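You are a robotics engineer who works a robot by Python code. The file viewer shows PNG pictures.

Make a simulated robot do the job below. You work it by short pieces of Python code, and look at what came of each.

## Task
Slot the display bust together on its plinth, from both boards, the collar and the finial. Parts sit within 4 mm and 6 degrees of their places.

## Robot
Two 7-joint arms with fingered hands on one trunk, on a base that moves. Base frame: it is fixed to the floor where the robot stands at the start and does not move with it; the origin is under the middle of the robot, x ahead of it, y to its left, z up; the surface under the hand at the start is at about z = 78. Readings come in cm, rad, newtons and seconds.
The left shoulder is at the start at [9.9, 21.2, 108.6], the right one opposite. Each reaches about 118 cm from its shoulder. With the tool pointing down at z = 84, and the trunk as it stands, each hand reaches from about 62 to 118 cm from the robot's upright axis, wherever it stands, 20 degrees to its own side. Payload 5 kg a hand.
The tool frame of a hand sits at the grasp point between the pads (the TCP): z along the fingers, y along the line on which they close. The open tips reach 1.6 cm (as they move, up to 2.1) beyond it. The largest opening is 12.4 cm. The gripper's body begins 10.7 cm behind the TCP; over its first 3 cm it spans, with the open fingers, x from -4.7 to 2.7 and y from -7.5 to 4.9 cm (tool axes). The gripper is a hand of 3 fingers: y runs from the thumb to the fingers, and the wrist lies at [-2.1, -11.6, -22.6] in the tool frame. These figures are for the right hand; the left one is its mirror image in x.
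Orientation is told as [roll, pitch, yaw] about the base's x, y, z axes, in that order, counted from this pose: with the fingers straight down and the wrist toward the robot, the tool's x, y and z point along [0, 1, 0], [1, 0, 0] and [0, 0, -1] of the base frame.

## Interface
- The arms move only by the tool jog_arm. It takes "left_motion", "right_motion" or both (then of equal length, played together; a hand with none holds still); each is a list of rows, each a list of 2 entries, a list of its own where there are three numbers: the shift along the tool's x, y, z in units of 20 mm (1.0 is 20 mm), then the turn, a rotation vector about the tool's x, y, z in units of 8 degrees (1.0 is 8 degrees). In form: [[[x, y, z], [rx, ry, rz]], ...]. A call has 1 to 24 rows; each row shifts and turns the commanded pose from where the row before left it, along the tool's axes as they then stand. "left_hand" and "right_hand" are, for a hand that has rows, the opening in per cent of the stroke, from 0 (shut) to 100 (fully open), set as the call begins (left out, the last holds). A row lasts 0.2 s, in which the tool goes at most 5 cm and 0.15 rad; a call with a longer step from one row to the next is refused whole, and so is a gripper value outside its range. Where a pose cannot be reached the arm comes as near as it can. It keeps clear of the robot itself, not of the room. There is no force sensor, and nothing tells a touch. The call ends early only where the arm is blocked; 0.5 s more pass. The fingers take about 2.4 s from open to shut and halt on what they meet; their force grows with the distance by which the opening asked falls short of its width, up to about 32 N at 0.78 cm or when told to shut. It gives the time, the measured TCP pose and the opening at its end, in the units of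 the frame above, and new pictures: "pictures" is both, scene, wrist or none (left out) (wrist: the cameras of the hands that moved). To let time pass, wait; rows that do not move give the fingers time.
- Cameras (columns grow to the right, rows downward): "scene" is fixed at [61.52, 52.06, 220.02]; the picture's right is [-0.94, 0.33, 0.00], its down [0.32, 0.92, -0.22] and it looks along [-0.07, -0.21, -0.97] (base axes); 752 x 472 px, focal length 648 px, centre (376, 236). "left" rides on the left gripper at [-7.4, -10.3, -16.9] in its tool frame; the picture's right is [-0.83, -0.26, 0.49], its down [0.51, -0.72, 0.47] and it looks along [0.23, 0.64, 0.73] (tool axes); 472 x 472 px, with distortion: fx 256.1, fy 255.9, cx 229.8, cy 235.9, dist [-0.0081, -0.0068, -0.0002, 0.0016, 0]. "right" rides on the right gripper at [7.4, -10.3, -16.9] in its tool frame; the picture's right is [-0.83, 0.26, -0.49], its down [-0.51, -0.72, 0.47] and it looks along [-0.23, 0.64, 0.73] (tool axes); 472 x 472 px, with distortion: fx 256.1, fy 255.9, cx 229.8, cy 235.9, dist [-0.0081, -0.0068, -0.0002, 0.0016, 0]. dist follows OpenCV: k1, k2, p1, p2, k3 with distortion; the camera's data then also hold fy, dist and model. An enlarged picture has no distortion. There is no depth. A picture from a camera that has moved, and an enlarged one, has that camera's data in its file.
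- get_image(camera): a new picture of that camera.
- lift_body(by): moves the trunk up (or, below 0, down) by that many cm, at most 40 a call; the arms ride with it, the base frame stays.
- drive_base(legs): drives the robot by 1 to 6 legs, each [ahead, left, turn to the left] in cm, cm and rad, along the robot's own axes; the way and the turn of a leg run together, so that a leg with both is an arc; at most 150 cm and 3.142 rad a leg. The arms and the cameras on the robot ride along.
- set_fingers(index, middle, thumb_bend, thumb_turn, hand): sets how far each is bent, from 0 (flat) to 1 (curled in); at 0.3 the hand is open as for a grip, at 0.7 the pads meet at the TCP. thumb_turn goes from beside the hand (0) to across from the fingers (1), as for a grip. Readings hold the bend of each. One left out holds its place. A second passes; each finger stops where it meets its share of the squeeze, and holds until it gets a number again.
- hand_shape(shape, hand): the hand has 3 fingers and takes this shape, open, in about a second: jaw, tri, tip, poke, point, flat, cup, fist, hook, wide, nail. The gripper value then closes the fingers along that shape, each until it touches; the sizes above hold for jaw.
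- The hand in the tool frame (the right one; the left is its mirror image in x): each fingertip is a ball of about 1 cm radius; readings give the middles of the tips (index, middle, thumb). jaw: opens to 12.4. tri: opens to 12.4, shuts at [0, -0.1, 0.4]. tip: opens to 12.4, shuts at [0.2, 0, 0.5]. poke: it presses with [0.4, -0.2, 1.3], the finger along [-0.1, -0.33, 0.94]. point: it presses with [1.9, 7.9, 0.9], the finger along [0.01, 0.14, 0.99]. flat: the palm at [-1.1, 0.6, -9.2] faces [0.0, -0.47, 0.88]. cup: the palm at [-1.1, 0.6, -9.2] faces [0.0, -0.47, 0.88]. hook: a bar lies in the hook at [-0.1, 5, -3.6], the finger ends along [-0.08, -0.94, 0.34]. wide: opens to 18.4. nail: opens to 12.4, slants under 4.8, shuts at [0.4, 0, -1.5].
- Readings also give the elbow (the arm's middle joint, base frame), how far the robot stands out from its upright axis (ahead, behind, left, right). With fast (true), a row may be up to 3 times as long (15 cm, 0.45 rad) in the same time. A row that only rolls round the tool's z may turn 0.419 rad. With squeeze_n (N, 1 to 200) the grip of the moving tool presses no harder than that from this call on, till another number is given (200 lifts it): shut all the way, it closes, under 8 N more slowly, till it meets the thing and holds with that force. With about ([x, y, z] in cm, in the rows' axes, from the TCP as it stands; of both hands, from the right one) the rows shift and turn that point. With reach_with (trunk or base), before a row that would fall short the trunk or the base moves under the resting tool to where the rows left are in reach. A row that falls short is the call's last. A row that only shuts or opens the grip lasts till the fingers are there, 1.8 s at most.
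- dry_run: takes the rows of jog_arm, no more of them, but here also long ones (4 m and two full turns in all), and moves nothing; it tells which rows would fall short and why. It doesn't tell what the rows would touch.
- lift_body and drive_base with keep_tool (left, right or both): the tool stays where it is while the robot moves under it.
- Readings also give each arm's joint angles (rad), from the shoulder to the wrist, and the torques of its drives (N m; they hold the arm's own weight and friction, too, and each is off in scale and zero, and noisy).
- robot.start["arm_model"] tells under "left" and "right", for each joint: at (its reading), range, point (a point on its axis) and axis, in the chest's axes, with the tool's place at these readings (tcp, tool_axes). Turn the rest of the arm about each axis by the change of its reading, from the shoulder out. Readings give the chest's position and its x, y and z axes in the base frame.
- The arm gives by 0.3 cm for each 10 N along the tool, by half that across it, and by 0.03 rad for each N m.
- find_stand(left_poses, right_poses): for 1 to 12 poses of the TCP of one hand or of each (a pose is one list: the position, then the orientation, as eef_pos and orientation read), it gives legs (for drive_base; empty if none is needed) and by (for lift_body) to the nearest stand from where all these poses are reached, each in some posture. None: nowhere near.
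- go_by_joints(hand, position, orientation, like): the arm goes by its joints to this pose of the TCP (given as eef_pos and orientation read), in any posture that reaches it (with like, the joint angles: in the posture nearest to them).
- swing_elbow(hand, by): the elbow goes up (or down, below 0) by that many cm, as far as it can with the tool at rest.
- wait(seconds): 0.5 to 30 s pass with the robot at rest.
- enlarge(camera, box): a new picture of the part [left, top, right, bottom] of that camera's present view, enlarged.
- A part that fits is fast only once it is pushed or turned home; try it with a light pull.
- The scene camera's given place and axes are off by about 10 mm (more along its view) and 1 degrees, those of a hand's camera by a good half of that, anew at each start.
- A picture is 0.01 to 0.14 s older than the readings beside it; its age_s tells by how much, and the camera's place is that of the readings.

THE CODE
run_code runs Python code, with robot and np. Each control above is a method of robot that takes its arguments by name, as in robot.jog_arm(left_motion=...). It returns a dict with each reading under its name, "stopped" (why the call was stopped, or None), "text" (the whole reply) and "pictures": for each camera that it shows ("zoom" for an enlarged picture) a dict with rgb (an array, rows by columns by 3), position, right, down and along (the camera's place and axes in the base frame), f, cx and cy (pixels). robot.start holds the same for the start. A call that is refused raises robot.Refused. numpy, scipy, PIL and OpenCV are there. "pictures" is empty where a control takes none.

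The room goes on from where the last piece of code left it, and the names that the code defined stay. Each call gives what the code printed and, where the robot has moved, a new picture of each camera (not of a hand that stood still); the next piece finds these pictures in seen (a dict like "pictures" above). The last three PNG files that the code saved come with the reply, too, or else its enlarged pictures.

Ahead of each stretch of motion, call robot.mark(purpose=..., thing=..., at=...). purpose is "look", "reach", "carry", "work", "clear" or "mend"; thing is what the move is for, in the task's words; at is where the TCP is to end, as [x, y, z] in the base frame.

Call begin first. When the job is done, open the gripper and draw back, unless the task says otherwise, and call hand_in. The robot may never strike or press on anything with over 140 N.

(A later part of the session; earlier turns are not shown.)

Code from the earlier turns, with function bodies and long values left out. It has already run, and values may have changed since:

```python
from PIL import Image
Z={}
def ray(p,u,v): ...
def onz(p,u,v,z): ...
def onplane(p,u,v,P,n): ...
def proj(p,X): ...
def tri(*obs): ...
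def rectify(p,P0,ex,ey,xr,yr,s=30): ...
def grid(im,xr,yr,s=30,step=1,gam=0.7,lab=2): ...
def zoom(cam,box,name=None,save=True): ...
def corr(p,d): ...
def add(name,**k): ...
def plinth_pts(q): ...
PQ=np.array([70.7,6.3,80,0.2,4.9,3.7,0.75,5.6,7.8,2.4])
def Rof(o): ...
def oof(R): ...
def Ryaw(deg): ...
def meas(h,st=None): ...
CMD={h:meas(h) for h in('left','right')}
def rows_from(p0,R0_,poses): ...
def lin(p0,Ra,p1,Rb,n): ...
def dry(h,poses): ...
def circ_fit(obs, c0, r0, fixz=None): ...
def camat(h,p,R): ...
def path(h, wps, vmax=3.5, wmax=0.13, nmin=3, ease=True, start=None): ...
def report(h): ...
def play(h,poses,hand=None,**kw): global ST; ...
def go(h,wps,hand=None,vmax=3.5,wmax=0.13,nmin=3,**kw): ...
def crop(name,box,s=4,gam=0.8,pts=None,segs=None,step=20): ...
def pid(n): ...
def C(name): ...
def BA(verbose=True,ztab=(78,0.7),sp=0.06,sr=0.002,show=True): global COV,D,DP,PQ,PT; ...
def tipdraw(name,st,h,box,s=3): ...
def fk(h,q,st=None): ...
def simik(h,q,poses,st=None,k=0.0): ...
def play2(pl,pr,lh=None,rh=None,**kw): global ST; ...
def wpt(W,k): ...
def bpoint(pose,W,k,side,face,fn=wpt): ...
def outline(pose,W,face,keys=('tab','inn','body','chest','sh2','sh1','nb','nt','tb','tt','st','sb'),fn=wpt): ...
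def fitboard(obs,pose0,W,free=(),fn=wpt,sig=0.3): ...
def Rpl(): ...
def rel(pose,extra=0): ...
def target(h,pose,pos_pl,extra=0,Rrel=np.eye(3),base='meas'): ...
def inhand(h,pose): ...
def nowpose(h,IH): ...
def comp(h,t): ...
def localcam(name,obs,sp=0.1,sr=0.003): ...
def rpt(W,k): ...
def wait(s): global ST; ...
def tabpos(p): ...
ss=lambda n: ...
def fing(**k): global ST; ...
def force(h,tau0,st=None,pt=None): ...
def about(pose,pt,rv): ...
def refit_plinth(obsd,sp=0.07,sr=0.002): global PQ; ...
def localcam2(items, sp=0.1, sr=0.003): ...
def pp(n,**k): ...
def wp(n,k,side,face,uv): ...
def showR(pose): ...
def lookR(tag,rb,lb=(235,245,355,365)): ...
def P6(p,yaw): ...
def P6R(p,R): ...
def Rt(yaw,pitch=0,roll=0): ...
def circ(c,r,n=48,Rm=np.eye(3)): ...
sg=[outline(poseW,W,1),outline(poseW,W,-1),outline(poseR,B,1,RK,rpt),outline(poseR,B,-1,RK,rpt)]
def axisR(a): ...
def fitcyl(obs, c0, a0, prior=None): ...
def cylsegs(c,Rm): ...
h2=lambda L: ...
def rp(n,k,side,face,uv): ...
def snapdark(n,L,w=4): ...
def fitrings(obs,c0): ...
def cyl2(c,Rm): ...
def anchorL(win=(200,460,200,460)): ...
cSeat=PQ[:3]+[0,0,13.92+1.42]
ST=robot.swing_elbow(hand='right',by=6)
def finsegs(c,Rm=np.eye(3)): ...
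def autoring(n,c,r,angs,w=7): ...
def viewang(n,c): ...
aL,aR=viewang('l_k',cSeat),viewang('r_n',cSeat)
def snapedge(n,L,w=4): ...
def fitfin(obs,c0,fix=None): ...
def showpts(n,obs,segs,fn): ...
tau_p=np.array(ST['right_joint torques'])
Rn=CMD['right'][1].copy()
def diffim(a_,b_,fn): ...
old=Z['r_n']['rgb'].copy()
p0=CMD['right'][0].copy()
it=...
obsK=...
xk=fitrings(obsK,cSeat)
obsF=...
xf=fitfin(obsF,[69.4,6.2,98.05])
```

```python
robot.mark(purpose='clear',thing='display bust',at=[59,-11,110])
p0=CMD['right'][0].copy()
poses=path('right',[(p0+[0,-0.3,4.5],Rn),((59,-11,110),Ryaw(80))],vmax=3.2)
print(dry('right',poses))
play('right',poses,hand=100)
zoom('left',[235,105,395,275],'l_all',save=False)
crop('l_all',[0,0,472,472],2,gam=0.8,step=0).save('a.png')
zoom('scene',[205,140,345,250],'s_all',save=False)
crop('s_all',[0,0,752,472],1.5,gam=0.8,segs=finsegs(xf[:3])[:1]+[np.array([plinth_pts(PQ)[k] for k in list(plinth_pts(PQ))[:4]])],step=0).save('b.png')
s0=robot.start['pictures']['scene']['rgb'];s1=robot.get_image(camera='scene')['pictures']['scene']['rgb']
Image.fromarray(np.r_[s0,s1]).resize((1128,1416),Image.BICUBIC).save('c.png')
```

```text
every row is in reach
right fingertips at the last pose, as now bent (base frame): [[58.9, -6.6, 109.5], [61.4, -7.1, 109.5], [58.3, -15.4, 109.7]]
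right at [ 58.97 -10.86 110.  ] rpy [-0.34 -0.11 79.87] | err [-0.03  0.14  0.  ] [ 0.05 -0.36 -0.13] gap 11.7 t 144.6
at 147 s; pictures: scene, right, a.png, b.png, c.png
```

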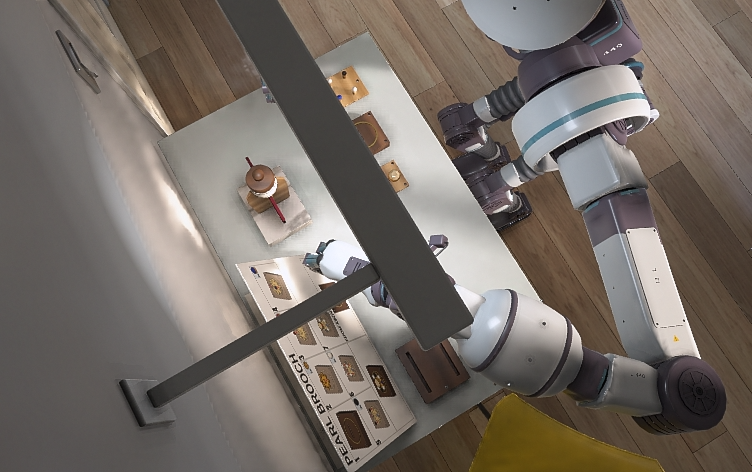

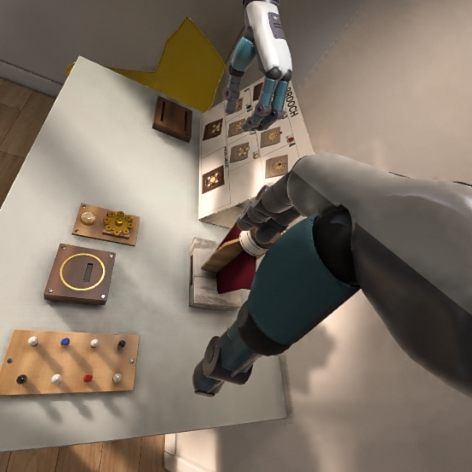

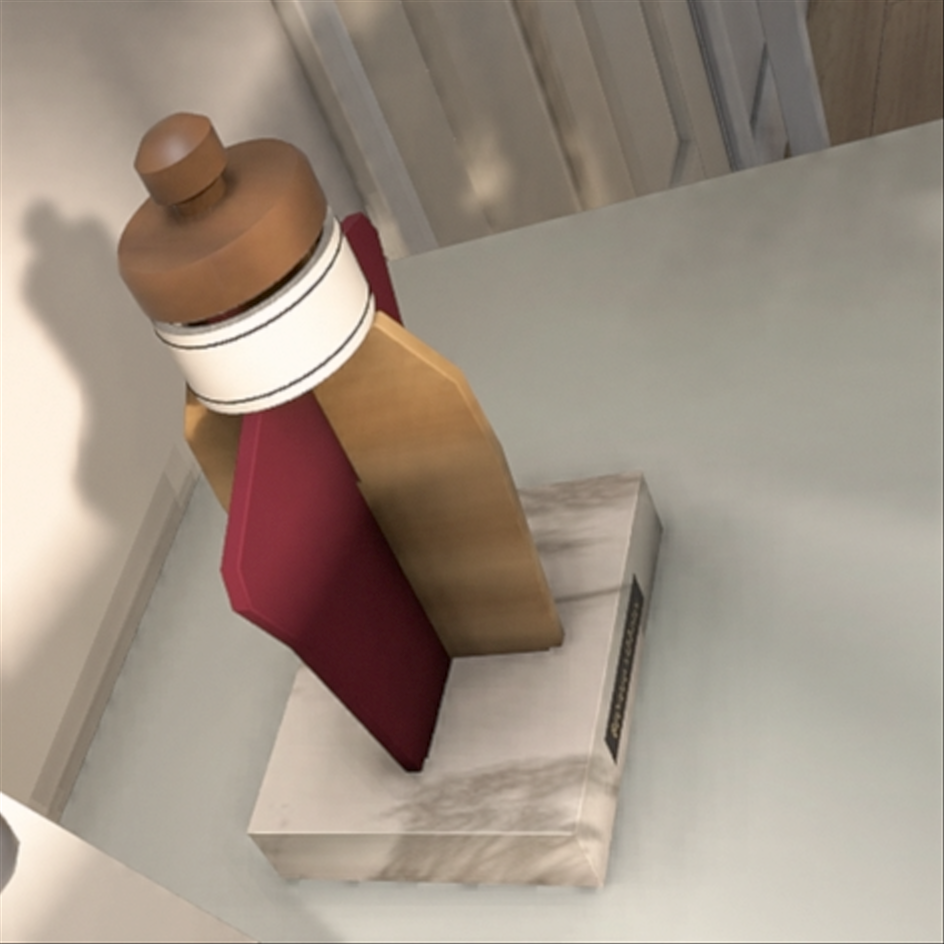

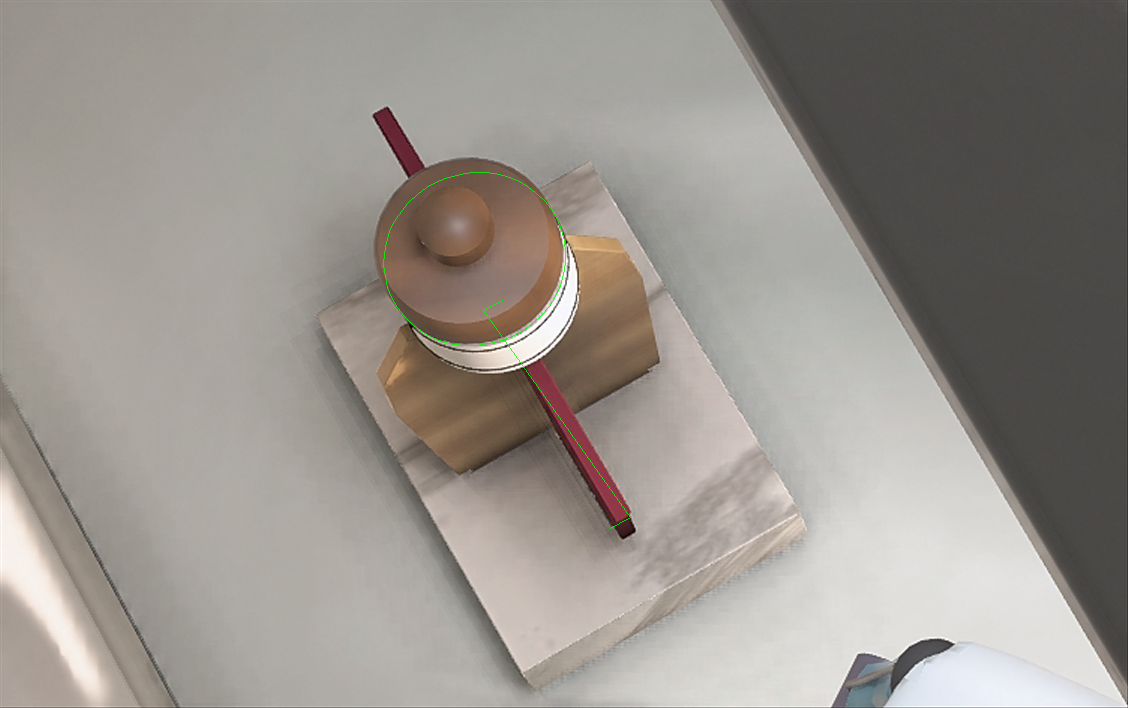

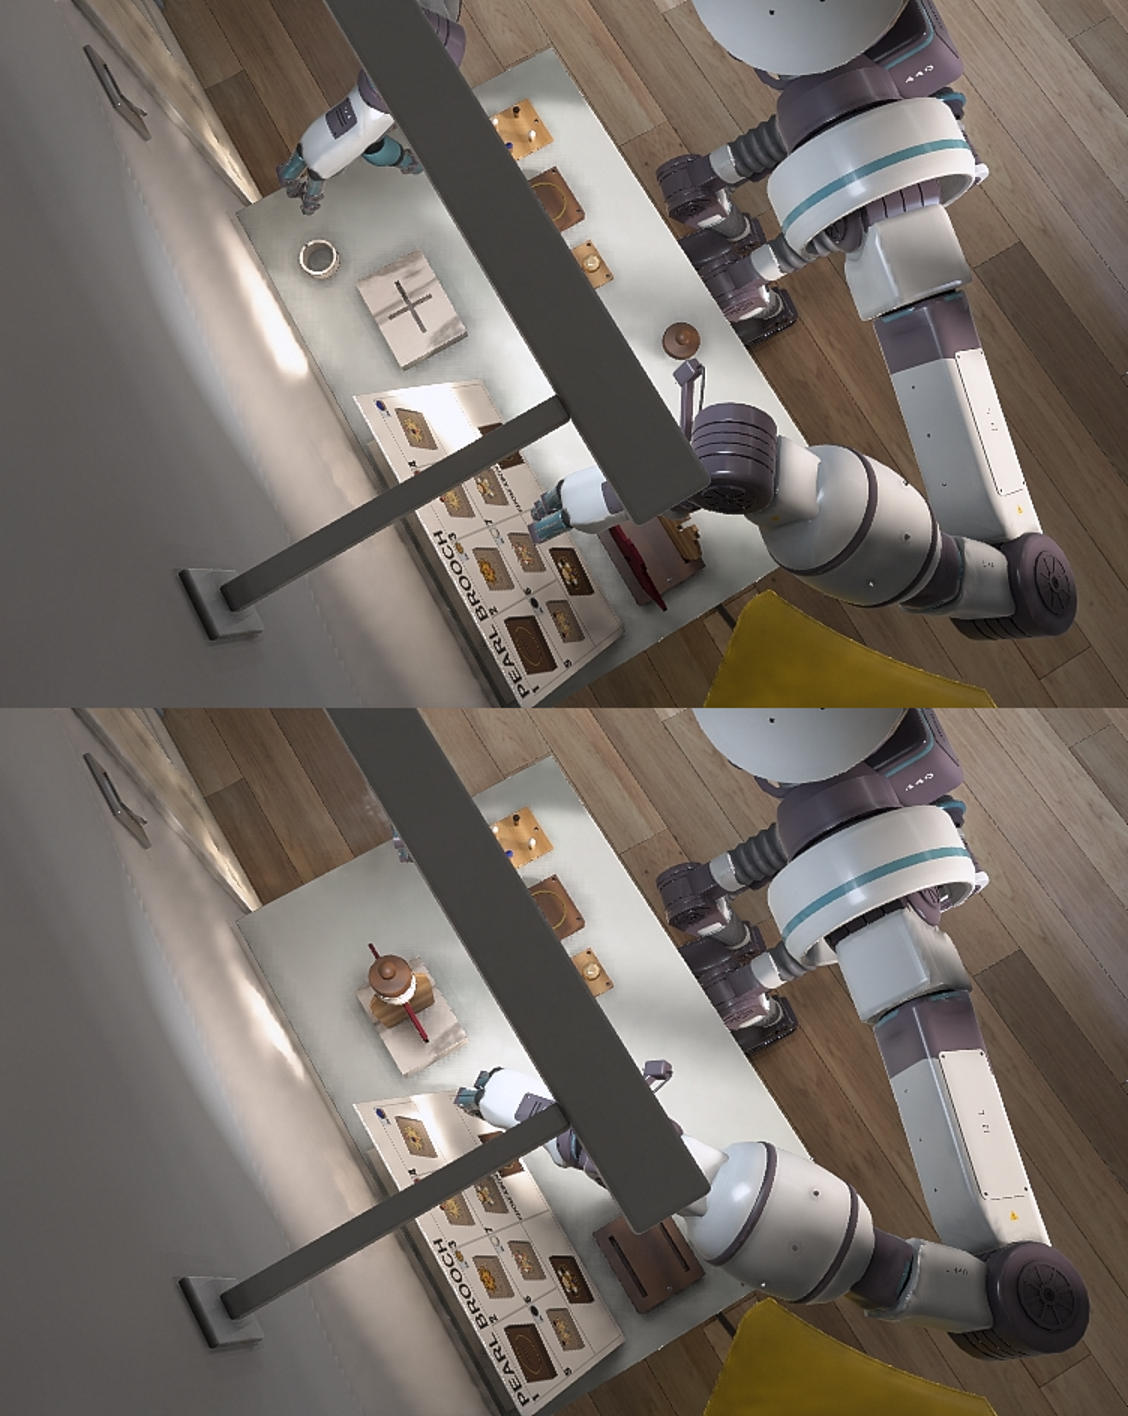

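Request:
hand_in()

```text
Handed in.
```

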